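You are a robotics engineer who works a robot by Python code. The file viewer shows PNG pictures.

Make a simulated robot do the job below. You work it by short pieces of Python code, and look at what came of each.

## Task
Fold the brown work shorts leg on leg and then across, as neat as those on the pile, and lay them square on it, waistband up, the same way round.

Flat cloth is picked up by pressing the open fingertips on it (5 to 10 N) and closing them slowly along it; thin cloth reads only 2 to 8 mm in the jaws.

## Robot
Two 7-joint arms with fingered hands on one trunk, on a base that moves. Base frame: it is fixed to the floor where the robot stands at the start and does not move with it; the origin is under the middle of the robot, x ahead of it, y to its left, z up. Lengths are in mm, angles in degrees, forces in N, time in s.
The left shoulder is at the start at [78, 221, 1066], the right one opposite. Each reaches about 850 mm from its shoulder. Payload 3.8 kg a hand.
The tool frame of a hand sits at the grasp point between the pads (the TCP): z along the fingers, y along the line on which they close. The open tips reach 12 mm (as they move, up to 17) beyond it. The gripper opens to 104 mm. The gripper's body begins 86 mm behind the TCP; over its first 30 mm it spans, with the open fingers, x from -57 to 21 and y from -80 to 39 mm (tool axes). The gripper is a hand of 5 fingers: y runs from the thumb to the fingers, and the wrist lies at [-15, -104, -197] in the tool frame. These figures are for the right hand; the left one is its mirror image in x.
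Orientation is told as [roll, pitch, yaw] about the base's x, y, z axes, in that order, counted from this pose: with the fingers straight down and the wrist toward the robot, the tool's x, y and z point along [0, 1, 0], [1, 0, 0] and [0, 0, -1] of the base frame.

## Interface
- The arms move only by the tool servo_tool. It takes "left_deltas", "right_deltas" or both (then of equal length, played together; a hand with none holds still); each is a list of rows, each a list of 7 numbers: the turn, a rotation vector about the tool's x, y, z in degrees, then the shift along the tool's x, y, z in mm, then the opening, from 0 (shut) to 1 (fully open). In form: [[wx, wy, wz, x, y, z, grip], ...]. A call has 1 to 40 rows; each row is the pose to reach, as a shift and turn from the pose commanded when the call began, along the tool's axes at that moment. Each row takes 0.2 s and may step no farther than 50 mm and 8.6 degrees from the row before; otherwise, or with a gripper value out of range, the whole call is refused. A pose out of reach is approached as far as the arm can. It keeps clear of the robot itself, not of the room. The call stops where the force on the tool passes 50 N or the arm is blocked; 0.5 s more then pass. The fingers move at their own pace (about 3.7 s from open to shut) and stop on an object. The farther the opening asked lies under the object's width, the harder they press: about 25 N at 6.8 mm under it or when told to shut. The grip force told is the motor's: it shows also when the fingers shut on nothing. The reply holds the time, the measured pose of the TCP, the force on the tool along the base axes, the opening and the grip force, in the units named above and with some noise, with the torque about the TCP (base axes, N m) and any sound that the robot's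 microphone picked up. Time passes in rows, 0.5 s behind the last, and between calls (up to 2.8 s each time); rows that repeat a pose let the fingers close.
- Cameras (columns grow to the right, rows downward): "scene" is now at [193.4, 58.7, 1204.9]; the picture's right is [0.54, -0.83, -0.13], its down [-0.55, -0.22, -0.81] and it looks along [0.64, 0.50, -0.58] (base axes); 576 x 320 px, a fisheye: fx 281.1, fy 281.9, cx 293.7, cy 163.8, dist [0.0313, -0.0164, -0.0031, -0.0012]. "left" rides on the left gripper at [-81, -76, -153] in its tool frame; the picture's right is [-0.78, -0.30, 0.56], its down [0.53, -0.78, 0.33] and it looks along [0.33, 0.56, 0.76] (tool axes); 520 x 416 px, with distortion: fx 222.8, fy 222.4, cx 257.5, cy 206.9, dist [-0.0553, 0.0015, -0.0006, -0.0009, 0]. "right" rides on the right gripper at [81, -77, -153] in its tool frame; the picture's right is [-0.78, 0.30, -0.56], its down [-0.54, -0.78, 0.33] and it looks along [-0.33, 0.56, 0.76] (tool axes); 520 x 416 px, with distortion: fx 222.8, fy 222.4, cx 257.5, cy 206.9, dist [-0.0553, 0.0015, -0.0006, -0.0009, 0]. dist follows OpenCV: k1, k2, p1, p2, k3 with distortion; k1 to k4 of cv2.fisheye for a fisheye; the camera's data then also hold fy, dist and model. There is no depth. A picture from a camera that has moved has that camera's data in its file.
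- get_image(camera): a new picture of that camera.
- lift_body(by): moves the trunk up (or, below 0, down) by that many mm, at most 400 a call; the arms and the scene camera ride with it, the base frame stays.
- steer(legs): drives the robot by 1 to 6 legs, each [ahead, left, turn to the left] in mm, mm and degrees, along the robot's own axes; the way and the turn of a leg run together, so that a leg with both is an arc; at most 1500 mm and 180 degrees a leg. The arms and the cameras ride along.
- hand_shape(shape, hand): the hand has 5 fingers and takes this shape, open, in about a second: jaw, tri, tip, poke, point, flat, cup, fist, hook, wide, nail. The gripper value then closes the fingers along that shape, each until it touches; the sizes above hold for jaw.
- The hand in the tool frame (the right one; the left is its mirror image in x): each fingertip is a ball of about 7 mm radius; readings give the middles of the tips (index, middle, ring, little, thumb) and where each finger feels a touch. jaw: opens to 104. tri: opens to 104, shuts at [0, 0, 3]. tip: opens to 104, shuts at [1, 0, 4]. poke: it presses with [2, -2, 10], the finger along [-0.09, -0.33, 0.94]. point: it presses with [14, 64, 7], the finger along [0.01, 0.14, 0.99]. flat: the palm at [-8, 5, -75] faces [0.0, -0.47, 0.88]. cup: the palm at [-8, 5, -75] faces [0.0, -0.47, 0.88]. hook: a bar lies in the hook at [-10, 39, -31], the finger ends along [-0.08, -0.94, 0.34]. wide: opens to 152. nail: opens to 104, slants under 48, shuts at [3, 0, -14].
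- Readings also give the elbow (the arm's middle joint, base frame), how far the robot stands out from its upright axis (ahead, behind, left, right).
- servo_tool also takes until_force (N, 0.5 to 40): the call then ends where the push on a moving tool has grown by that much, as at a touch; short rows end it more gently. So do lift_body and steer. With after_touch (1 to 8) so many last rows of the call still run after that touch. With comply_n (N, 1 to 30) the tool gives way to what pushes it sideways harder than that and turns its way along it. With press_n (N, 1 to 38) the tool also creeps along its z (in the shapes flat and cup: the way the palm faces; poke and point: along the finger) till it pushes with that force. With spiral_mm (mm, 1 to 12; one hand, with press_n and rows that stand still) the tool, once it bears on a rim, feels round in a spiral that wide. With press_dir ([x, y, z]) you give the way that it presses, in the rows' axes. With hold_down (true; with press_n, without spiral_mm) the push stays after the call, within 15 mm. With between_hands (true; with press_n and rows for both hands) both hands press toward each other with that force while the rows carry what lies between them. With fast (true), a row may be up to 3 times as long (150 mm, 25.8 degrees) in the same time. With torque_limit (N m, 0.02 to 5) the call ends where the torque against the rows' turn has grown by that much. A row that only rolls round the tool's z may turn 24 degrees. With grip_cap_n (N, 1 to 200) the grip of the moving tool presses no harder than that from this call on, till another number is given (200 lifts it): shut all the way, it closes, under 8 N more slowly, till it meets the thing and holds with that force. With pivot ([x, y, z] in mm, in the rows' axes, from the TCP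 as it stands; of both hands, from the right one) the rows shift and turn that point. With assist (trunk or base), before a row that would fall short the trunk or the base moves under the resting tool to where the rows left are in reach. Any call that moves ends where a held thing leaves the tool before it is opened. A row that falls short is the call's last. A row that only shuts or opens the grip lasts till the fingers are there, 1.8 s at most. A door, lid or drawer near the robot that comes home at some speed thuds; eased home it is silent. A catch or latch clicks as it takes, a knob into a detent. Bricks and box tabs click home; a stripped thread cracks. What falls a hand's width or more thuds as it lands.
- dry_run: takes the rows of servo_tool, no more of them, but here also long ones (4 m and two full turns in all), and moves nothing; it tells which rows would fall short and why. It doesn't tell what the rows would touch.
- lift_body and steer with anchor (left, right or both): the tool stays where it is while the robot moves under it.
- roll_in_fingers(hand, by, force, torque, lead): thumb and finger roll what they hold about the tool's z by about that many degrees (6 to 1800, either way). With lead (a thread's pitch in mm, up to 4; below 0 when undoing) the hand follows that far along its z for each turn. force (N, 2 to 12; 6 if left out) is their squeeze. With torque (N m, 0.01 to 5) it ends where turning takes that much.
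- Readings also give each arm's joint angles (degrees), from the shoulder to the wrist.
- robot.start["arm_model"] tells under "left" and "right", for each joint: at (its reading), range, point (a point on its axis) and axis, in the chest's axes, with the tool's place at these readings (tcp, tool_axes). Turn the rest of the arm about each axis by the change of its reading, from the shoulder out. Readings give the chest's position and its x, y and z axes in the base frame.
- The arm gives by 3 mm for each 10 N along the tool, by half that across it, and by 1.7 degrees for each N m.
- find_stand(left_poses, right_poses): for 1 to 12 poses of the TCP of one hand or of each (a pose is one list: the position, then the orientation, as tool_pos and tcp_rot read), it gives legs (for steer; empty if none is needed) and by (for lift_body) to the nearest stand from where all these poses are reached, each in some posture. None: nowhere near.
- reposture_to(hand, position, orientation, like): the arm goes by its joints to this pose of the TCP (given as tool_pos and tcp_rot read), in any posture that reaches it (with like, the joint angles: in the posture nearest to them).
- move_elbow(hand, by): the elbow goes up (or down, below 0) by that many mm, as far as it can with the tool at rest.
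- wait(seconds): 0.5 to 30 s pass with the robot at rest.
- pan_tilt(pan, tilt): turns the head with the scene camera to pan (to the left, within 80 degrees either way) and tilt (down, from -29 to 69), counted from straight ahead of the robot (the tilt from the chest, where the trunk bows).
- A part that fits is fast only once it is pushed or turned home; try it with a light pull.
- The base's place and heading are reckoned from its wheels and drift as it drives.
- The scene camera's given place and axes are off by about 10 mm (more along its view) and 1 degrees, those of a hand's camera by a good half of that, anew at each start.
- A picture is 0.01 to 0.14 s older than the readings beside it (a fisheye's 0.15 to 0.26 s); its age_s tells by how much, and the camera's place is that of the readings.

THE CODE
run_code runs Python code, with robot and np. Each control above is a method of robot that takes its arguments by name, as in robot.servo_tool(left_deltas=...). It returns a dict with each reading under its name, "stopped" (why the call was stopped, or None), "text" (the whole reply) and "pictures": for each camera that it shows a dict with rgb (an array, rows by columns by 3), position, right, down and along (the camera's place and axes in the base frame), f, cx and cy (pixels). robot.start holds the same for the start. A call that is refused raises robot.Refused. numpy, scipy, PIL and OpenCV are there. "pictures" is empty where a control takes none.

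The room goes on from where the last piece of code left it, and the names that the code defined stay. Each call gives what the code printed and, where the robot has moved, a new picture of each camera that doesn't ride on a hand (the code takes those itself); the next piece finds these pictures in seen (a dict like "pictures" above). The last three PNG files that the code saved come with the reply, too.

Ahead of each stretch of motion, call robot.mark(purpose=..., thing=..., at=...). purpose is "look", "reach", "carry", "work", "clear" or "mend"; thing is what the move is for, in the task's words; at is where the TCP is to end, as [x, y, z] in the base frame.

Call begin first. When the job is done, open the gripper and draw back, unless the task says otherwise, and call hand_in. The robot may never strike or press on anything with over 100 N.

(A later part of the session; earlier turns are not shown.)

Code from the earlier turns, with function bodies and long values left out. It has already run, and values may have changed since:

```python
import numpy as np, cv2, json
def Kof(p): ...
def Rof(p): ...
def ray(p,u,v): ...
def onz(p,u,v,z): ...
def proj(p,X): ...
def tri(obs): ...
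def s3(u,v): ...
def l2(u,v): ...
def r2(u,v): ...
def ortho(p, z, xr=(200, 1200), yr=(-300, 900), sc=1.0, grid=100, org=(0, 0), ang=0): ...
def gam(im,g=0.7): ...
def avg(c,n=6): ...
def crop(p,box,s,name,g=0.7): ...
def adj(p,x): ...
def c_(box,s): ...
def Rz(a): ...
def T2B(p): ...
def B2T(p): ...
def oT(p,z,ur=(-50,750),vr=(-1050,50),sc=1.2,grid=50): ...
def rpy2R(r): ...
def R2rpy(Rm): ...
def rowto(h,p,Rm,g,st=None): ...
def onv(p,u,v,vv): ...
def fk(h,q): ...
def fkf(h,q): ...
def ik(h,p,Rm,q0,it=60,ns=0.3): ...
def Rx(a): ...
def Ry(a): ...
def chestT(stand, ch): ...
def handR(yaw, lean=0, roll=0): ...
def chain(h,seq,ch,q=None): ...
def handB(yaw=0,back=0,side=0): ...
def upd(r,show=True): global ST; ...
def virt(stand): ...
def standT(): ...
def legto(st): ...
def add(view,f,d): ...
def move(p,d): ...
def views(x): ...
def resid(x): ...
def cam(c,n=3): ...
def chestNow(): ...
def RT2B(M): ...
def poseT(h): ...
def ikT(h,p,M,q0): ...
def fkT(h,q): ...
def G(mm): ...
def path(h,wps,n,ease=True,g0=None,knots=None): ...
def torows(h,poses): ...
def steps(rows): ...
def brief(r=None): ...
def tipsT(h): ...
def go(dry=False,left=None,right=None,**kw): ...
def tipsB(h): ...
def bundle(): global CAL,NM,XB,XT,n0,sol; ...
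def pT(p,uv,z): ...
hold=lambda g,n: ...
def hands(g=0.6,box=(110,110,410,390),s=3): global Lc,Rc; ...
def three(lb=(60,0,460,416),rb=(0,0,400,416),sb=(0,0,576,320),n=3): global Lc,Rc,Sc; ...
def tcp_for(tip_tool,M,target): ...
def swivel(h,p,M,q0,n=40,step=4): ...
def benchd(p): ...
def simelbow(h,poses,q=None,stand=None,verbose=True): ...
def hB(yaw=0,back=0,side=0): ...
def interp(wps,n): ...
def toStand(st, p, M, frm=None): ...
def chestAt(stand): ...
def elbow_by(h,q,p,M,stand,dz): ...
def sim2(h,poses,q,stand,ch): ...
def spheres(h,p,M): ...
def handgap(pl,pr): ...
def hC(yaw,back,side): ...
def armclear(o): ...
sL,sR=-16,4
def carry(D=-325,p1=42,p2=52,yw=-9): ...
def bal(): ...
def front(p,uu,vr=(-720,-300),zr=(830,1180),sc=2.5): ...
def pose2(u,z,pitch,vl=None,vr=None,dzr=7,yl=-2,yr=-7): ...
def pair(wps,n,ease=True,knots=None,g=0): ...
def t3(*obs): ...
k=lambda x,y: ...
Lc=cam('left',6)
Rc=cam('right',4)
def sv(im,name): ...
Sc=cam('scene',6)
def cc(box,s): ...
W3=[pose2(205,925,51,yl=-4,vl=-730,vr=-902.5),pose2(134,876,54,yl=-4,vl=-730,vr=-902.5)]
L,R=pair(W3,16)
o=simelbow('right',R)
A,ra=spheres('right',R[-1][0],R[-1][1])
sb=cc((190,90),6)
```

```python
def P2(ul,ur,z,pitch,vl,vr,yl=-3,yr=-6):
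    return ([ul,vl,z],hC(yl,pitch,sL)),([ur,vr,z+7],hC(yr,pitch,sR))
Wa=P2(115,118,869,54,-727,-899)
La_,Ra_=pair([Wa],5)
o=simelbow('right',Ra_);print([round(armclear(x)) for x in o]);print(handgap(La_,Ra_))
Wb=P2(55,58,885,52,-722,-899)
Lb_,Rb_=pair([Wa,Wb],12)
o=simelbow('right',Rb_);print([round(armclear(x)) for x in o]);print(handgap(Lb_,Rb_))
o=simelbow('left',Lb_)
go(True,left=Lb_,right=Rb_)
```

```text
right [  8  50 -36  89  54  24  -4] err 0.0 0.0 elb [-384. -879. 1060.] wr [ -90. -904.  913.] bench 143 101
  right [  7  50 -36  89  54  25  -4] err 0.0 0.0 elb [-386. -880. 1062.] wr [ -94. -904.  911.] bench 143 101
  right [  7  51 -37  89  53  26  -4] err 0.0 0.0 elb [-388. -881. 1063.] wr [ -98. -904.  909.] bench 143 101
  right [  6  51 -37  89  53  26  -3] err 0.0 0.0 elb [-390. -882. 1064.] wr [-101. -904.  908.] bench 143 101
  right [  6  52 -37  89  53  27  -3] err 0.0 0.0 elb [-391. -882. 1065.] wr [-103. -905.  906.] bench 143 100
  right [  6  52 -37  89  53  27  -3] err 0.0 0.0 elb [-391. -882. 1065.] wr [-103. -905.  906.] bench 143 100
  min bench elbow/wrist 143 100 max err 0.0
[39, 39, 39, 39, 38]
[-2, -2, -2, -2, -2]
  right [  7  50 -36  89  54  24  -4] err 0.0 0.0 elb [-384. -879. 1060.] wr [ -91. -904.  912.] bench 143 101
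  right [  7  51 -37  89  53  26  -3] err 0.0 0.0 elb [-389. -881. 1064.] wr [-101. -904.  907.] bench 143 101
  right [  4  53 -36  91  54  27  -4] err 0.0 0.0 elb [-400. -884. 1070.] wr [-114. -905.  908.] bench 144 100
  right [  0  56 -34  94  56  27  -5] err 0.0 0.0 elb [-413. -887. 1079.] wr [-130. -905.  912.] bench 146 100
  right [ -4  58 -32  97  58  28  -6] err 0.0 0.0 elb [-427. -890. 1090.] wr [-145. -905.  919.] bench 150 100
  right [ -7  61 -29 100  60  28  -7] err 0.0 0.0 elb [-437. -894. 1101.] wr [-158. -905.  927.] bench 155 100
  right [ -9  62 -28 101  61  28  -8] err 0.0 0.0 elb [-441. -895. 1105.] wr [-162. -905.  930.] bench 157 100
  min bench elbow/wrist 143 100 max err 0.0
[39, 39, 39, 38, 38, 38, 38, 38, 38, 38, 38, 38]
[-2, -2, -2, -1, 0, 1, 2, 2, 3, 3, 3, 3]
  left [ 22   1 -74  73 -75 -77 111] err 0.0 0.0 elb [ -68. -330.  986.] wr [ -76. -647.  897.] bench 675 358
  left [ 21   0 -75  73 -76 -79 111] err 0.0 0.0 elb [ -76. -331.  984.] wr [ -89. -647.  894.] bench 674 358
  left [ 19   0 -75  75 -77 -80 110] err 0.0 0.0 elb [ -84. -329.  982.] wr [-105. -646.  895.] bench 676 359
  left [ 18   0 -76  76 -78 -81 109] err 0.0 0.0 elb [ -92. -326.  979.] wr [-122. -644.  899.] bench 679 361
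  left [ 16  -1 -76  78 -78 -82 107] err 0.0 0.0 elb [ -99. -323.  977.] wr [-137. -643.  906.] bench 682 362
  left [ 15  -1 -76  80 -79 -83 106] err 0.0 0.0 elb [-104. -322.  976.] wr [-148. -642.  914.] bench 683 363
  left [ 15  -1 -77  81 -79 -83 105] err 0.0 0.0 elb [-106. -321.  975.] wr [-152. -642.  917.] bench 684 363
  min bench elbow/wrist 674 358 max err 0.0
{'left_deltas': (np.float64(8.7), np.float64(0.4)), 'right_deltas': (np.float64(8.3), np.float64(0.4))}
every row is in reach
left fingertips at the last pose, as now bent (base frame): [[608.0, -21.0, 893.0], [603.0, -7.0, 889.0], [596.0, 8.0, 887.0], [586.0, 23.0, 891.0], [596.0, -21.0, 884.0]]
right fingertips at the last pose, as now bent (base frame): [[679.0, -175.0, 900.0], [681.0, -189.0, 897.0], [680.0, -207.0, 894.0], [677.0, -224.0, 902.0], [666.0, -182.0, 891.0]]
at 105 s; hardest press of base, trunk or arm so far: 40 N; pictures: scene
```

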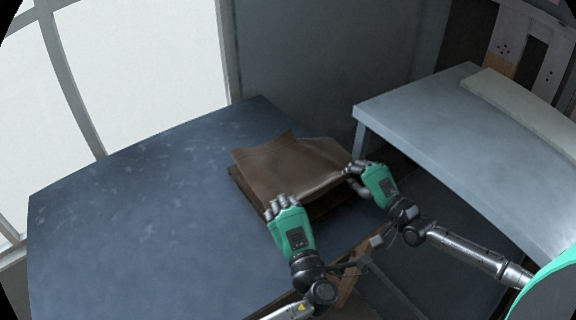

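```python
r=go(left=La_,right=Ra_)
three(lb=(160,100,520,380),rb=(0,80,360,380),sb=(180,60,420,280))
sv(oT(Sc,866,ur=(0,480),vr=(-1060,-600),sc=2.5),'c.png')
```

```text
stopped: None t 106.6
left T [ 115.2 -727.   868.7] z [ 0.76 -0.32 -0.56] y [ 0.59 -0.03  0.81] F [ 2.6 -0.5  1. ] gap 6.5 gf 24.5 q [ 22   0 -76  73 -75 -80 112] elb [ -74. -332.  986.]
right T [ 117.5 -898.8  875.3] z [ 0.81 -0.02 -0.59] y [ 0.59 -0.06  0.81] F [ 0.4 -0.4 -1. ] gap 5.8 gf 24.7 q [  6  52 -37  89  53  26  -3] elb [-392. -881. 1066.]
   left_fingertips: [[-4.3, 12.8, 4.1], [10.9, 10.6, 3.0], [27.4, 9.7, -2.0], [42.7, 8.0, -12.0], [-1.1, -1.4, -0.1]]
   right_fingertips: [[3.6, 15.9, 5.0], [-11.1, 10.7, 4.1], [-26.2, 5.0, -0.2], [-42.3, 6.1, -12.4], [0.9, -1.0, -0.6]]
   left joints allow a turn about the tool's z of: [270.0, -20.0]
   right joints allow a turn about the tool's z of: [30.0, -250.0]
   hardest press of base, trunk or arm so far: 40 N
   stops so far: 2
at 107 s; hardest press of base, trunk or arm so far: 40 N; pictures: scene, a.png, b.png, c.png
```

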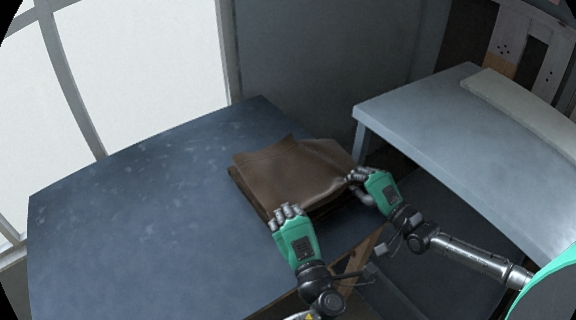

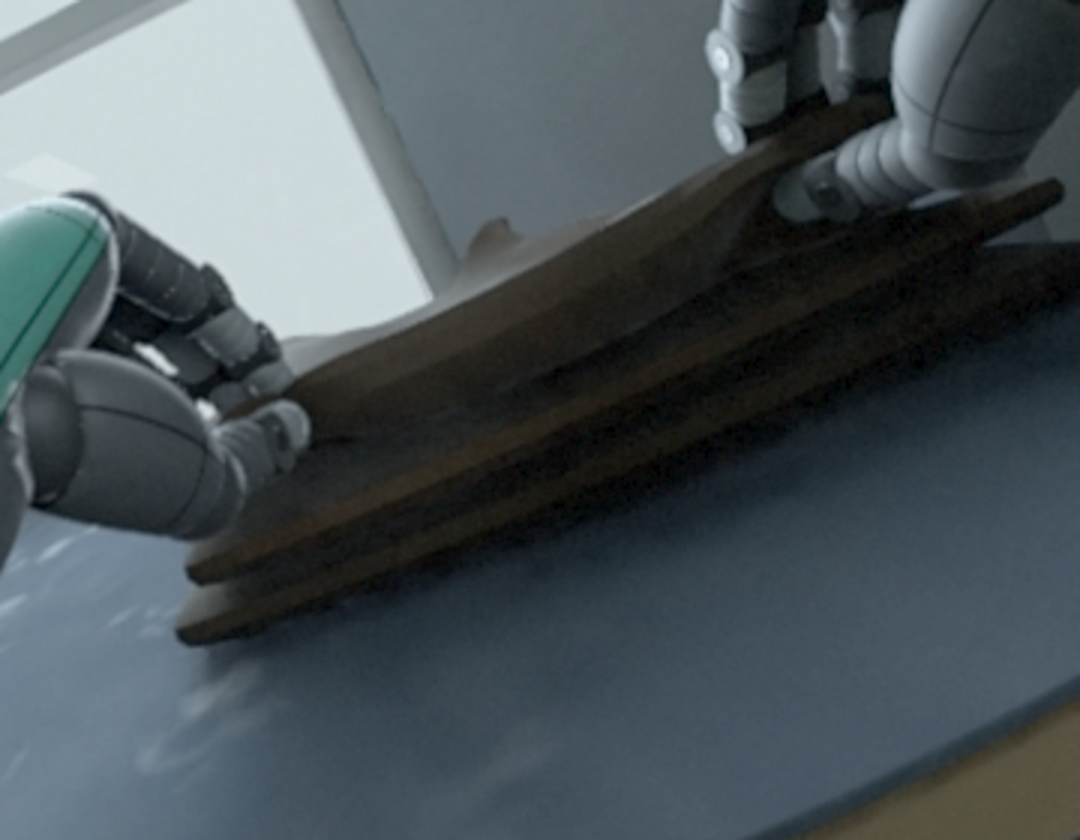

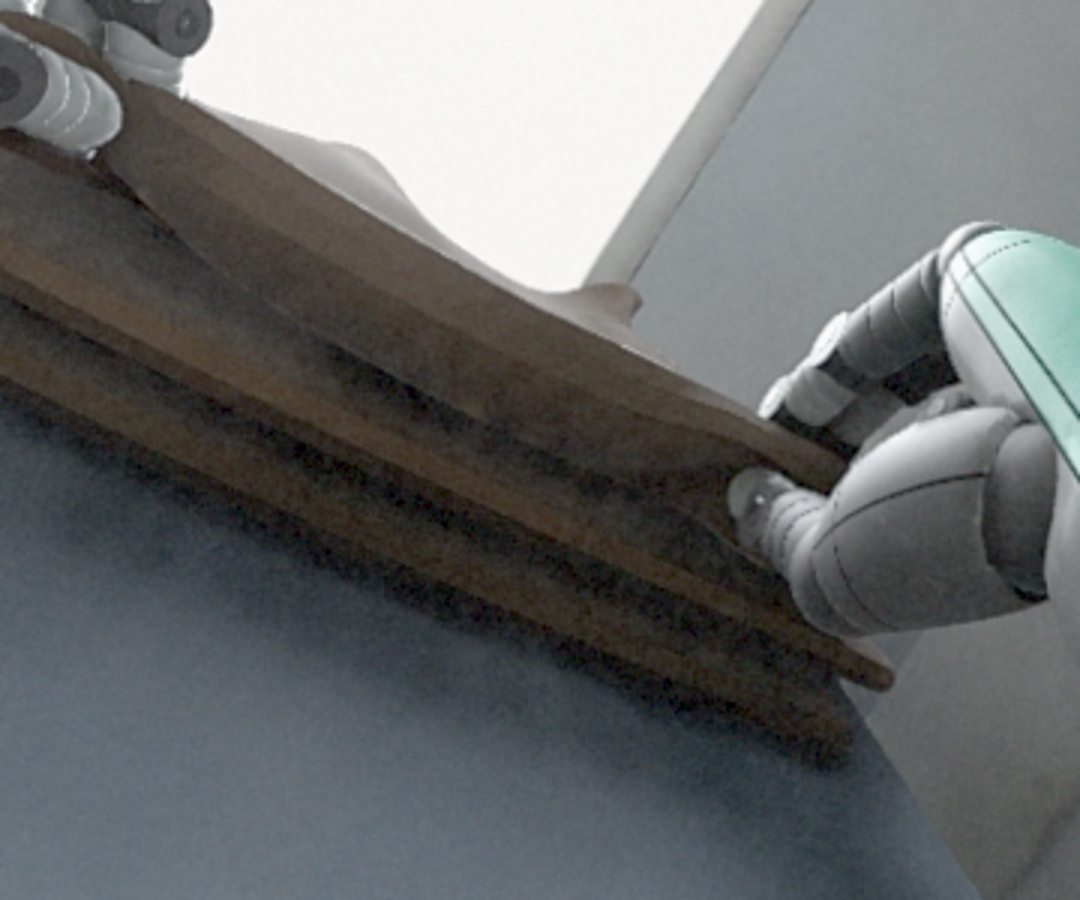

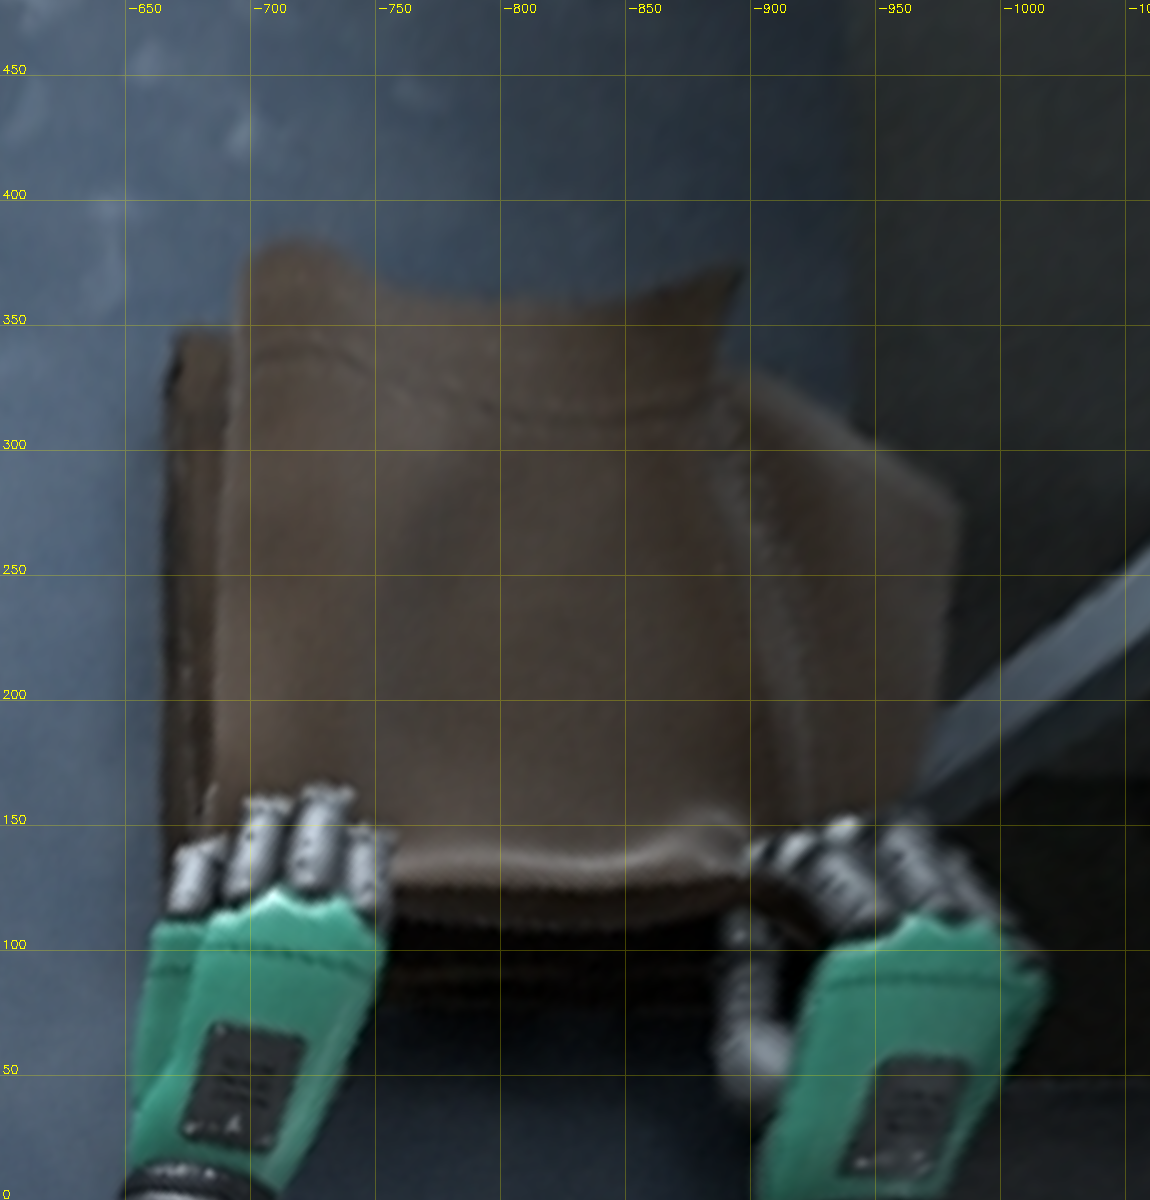

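```python
robot.mark(purpose="clear",thing="brown work shorts on the pile",at=[float(x) for x in T2B(np.array([50,-810,892.]))])
W=[P2(111,114,876,54,-727,-899),P2(85,88,881,53.5,-725,-899),P2(48,51,892,52,-722,-899)]
L,R=pair(W,18,ease=False,knots=np.array([7/18,12/18,1.0]))
gs=[G(min(50,12+5.6*(i+1))) for i in range(18)]
L=[(p,M,g) for (p,M,_),g in zip(L,gs)];R=[(p,M,g) for (p,M,_),g in zip(R,gs)]
o=simelbow('right',R,verbose=False);print([round(armclear(x)) for x in o])
print([a[0].round().tolist() for a in L])
r=go(left=L,right=R)
three(lb=(160,100,520,380),rb=(0,80,360,380),sb=(180,60,420,280))
crop(Sc,(190,90,410,280),6,'c.png',0.55)
```

```text
[39, 39, 39, 39, 39, 38, 38, 38, 38, 38, 38, 38, 38, 38, 38, 38, 38, 38]
[[115.0, -727.0, 870.0], [115.0, -727.0, 871.0], [114.0, -727.0, 872.0], [114.0, -727.0, 873.0], [113.0, -727.0, 874.0], [112.0, -727.0, 875.0], [111.0, -727.0, 876.0], [108.0, -727.0, 877.0], [104.0, -727.0, 878.0], [98.0, -726.0, 879.0], [91.0, -725.0, 880.0], [85.0, -725.0, 881.0], [79.0, -725.0, 882.0], [73.0, -724.0, 884.0], [67.0, -724.0, 886.0], [61.0, -723.0, 888.0], [55.0, -723.0, 890.0], [48.0, -722.0, 892.0]]
stopped: None t 110.7
left T [  47.2 -722.3  892.6] z [ 0.74 -0.32 -0.59] y [ 0.61 -0.03  0.79] F [0.9 0.2 0.3] gap 49.8 gf 0.2 q [ 16   0 -79  83 -77 -86 104] elb [-103. -322.  977.]
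right T [  50.8 -899.4  899.3] z [ 0.79 -0.01 -0.61] y [ 0.61 -0.06  0.79] F [-0.4  0.6 -2. ] gap 49.4 gf 0.2 q [-12  63 -26 103  61  29  -8] elb [-447. -896. 1112.]
   left_fingertips: [[-5.5, 32.8, 3.9], [11.2, 31.9, 4.5], [28.2, 32.5, -0.1], [43.8, 33.9, -12.1], [0.2, -33.3, 3.5]]
   right_fingertips: [[6.7, 32.5, 3.7], [-11.1, 32.1, 4.2], [-27.0, 32.4, 0.7], [-43.7, 35.3, -12.0], [-0.4, -33.2, 3.0]]
   left joints allow a turn about the tool's z of: [260.0, -20.0]
   right joints allow a turn about the tool's z of: [120.0, -240.0]
   hardest press of base, trunk or arm so far: 40 N
   stops so far: 2
at 111 s; hardest press of base, trunk or arm so far: 40 N; pictures: scene, a.png, b.png, c.png
```

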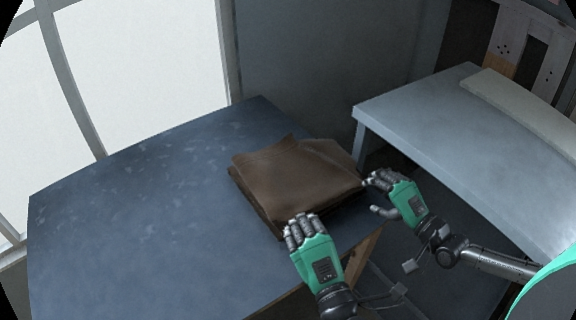

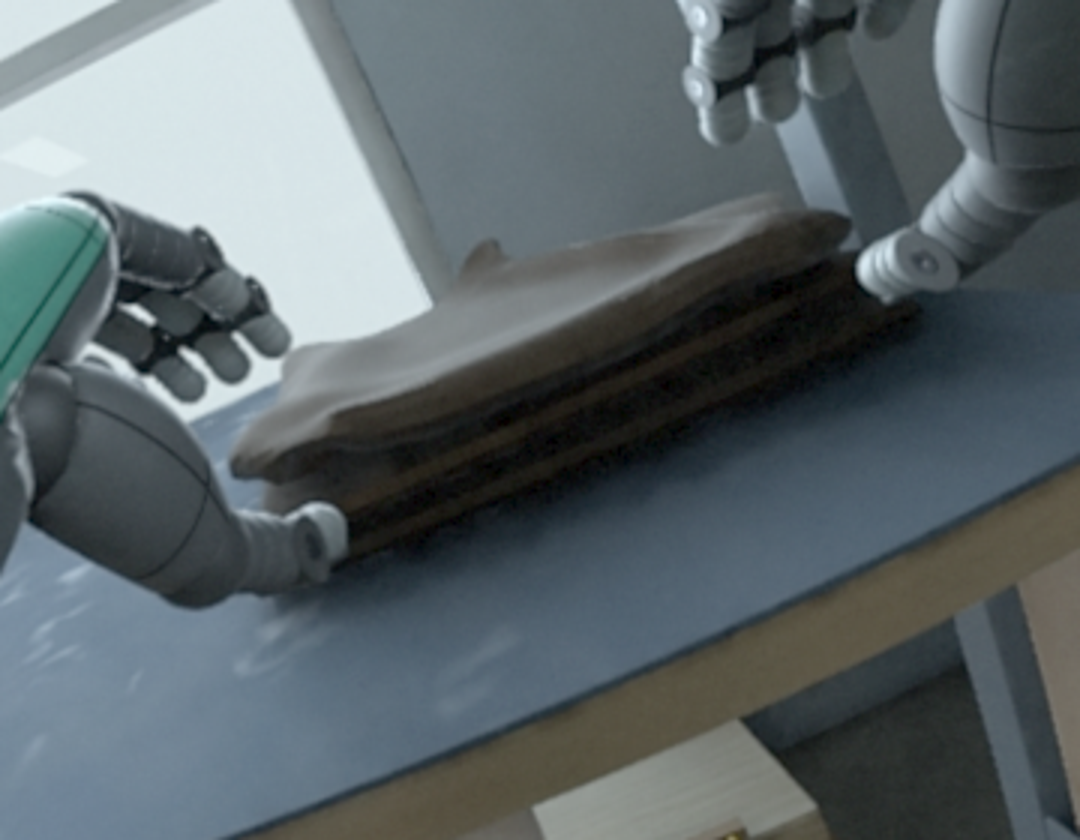

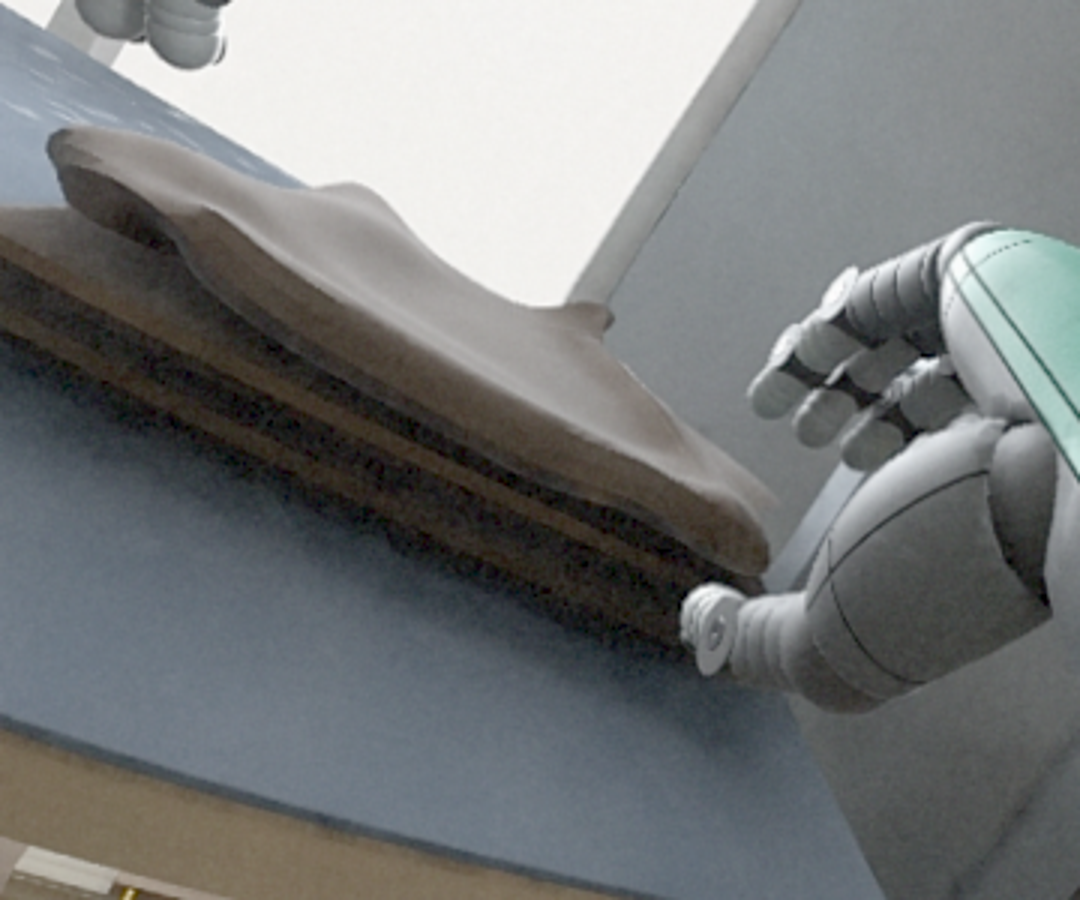

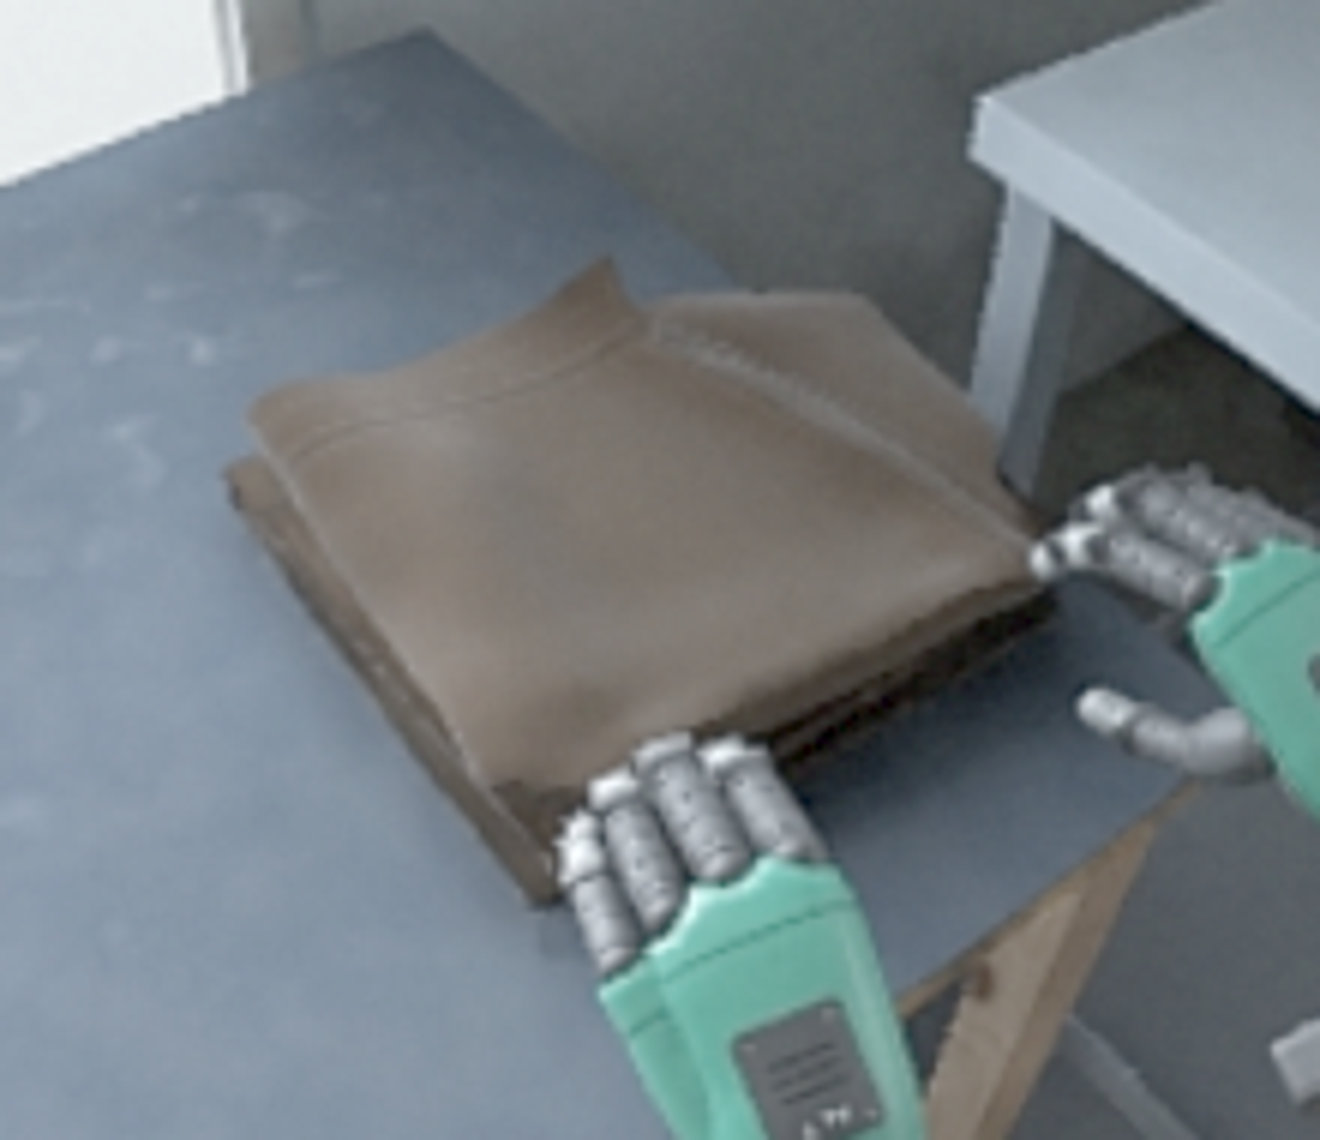

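```python
Lc=cam('left',6);Rc=cam('right',6);Sc=cam('scene',6)
crop(Lc,(225,150,455,310),6,'a.png',0.5);crop(Rc,(0,105,270,300),6,'b.png',0.45)
sv(oT(Sc,864,ur=(40,440),vr=(-1040,-620),sc=3),'c.png')
print(B2T(Lc['position']),B2T(Rc['position']),B2T(Sc['position']))
```

```text
[-146.04745685 -753.30533701  932.27816933] [-106.50511008 -818.41136482  934.64078963] [-173.05420347 -511.5441683  1388.62496226]
at 111 s; hardest press of base, trunk or arm so far: 40 N; pictures: a.png, b.png, c.png
```

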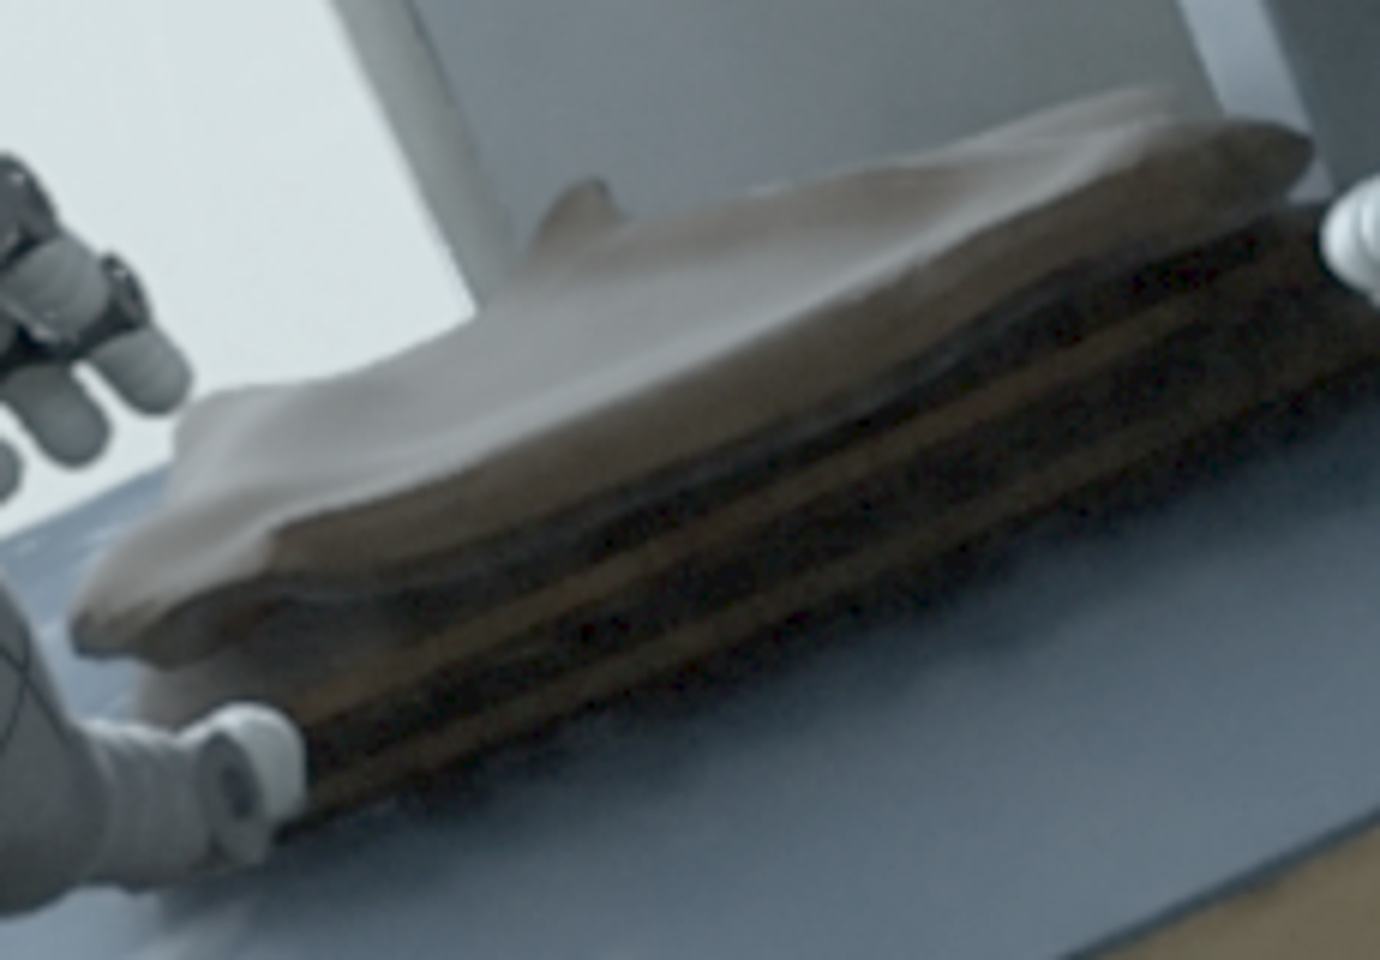

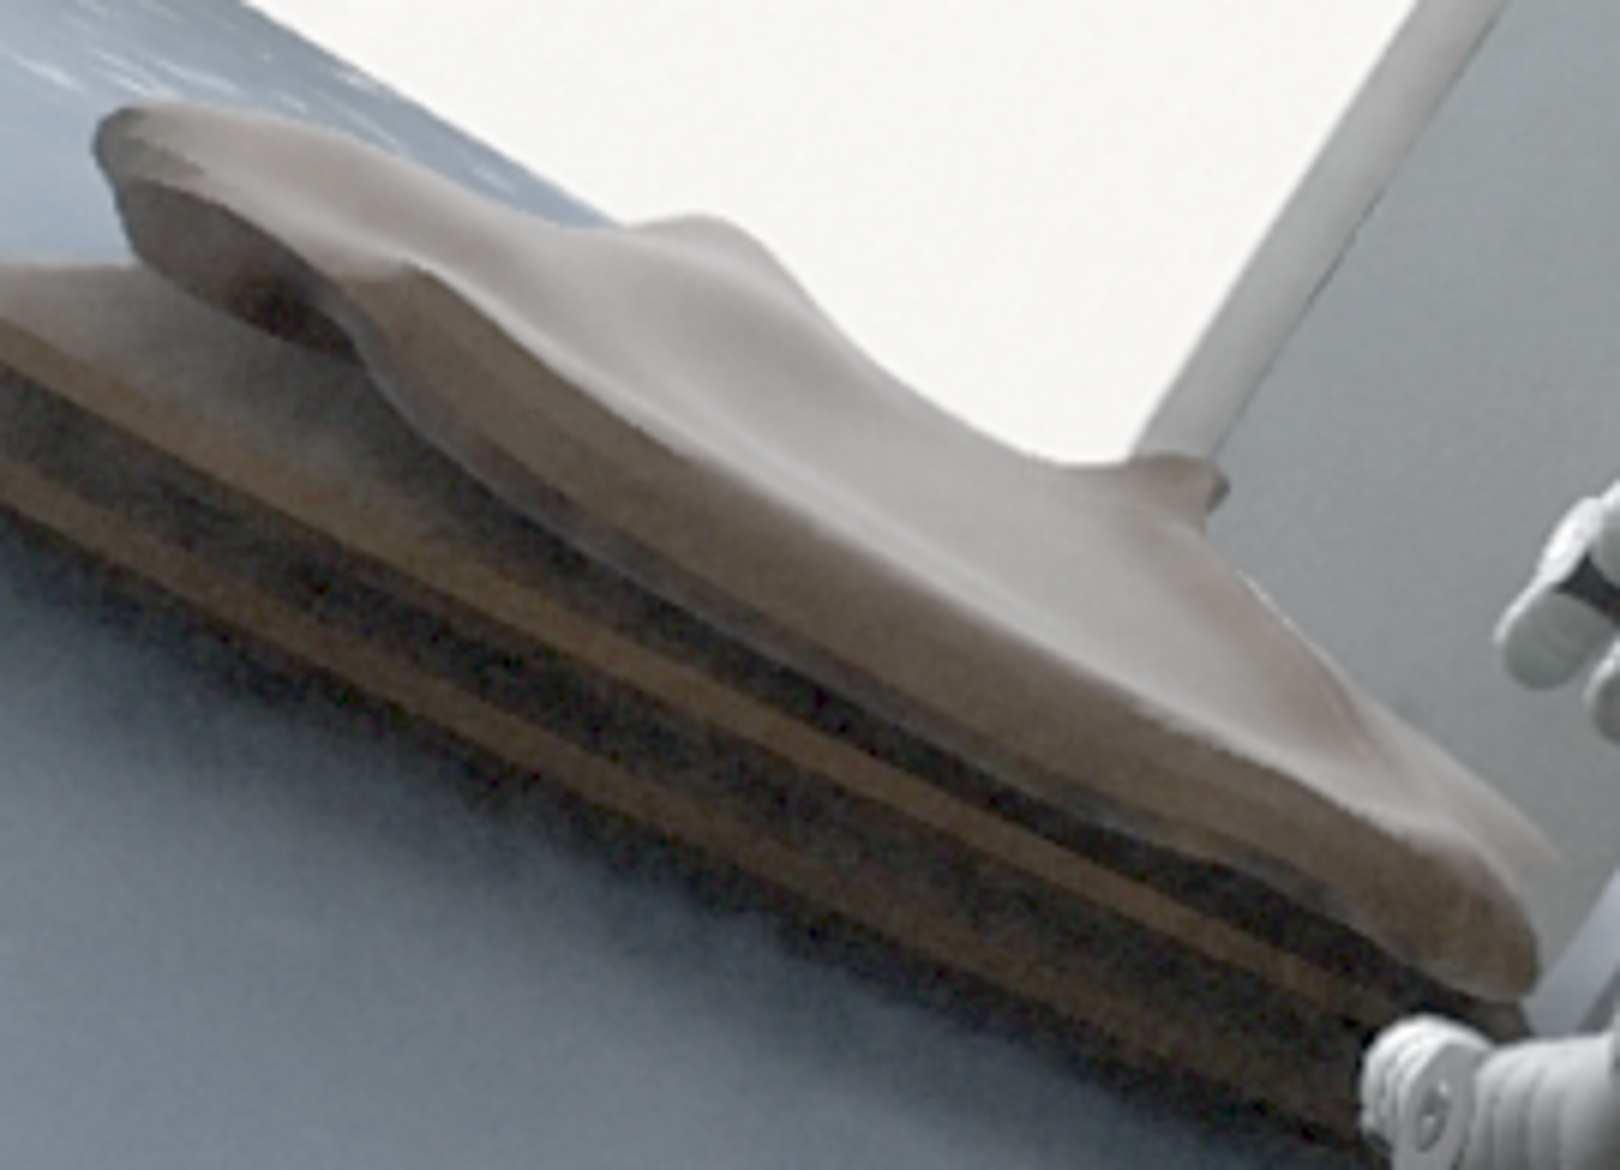

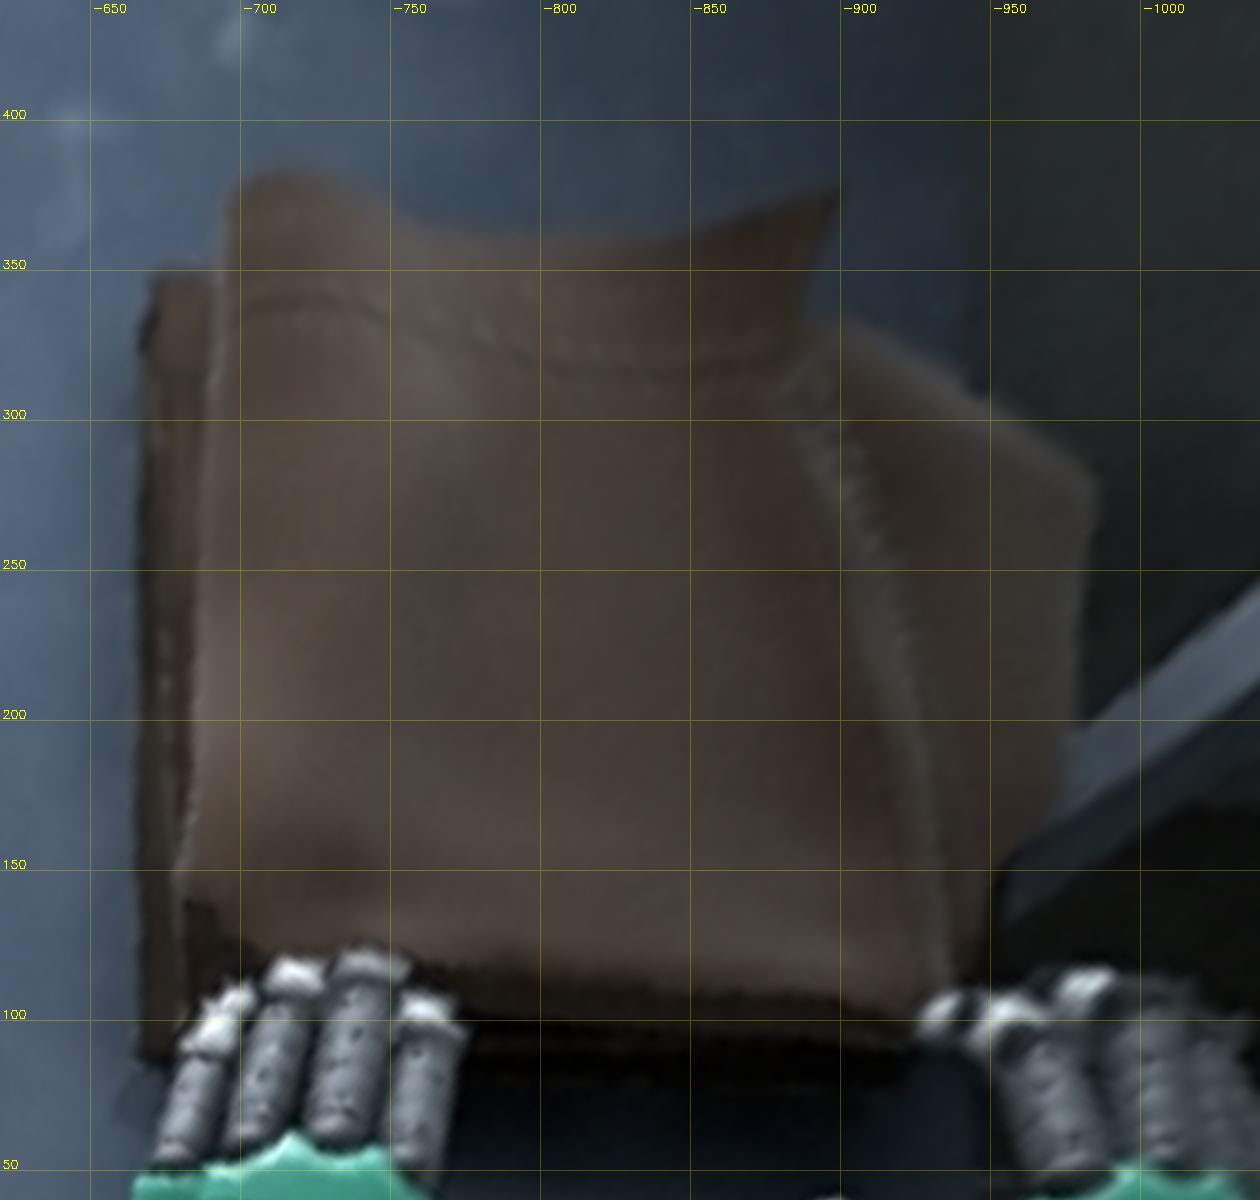

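```python
lb=cc((225,150),6);rb=cc((0,105),6);sb=cc((190,90),6)
print('waist R',t3((Sc,sb(608,258)),(Lc,lb(595,180)),(Rc,rb(1215,465))))
print('waist L',t3((Sc,sb(275,388)),(Lc,lb(225,390)),(Rc,rb(705,215))))
print('kink',t3((Lc,lb(272,533)),(Rc,rb(408,265))))
print('near left corner',t3((Lc,lb(72,622)),(Rc,rb(97,140))),t3((Lc,lb(72,622)),(Rc,rb(97,140)),(Sc,sb(488,785))))
print('near right corner',t3((Lc,lb(1312,148)),(Rc,rb(1535,975))))
print('leg right',t3((Lc,lb(1170,92)),(Rc,rb(1555,855))))
# front view at u=108
for nm,p in(('a',Lc),('b',Rc)):
    im=np.vstack([front(p,110,vr=(-1010,-640),zr=(805,915),sc=4),front(p,360,vr=(-1010,-640),zr=(805,915),sc=4)]);sv(im,nm+'.png')
```

```text
waist R (array([ 343., -879.,  894.]), array([2.2, 4.7, 5.7]))
waist L (array([ 370., -716.,  878.]), array([5.1, 8.7, 6. ]))
kink (array([ 137., -733.,  874.]), array([5., 5.]))
near left corner (array([ 159., -680.,  866.]), array([1.5, 1.5])) (array([ 143., -684.,  868.]), array([0.3, 4.8, 4.7]))
near right corner (array([ 118., -954.,  858.]), array([4.9, 4.9]))
leg right (array([ 196., -985.,  865.]), array([5., 5.]))
at 111 s; hardest press of base, trunk or arm so far: 40 N; pictures: a.png, b.png
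```

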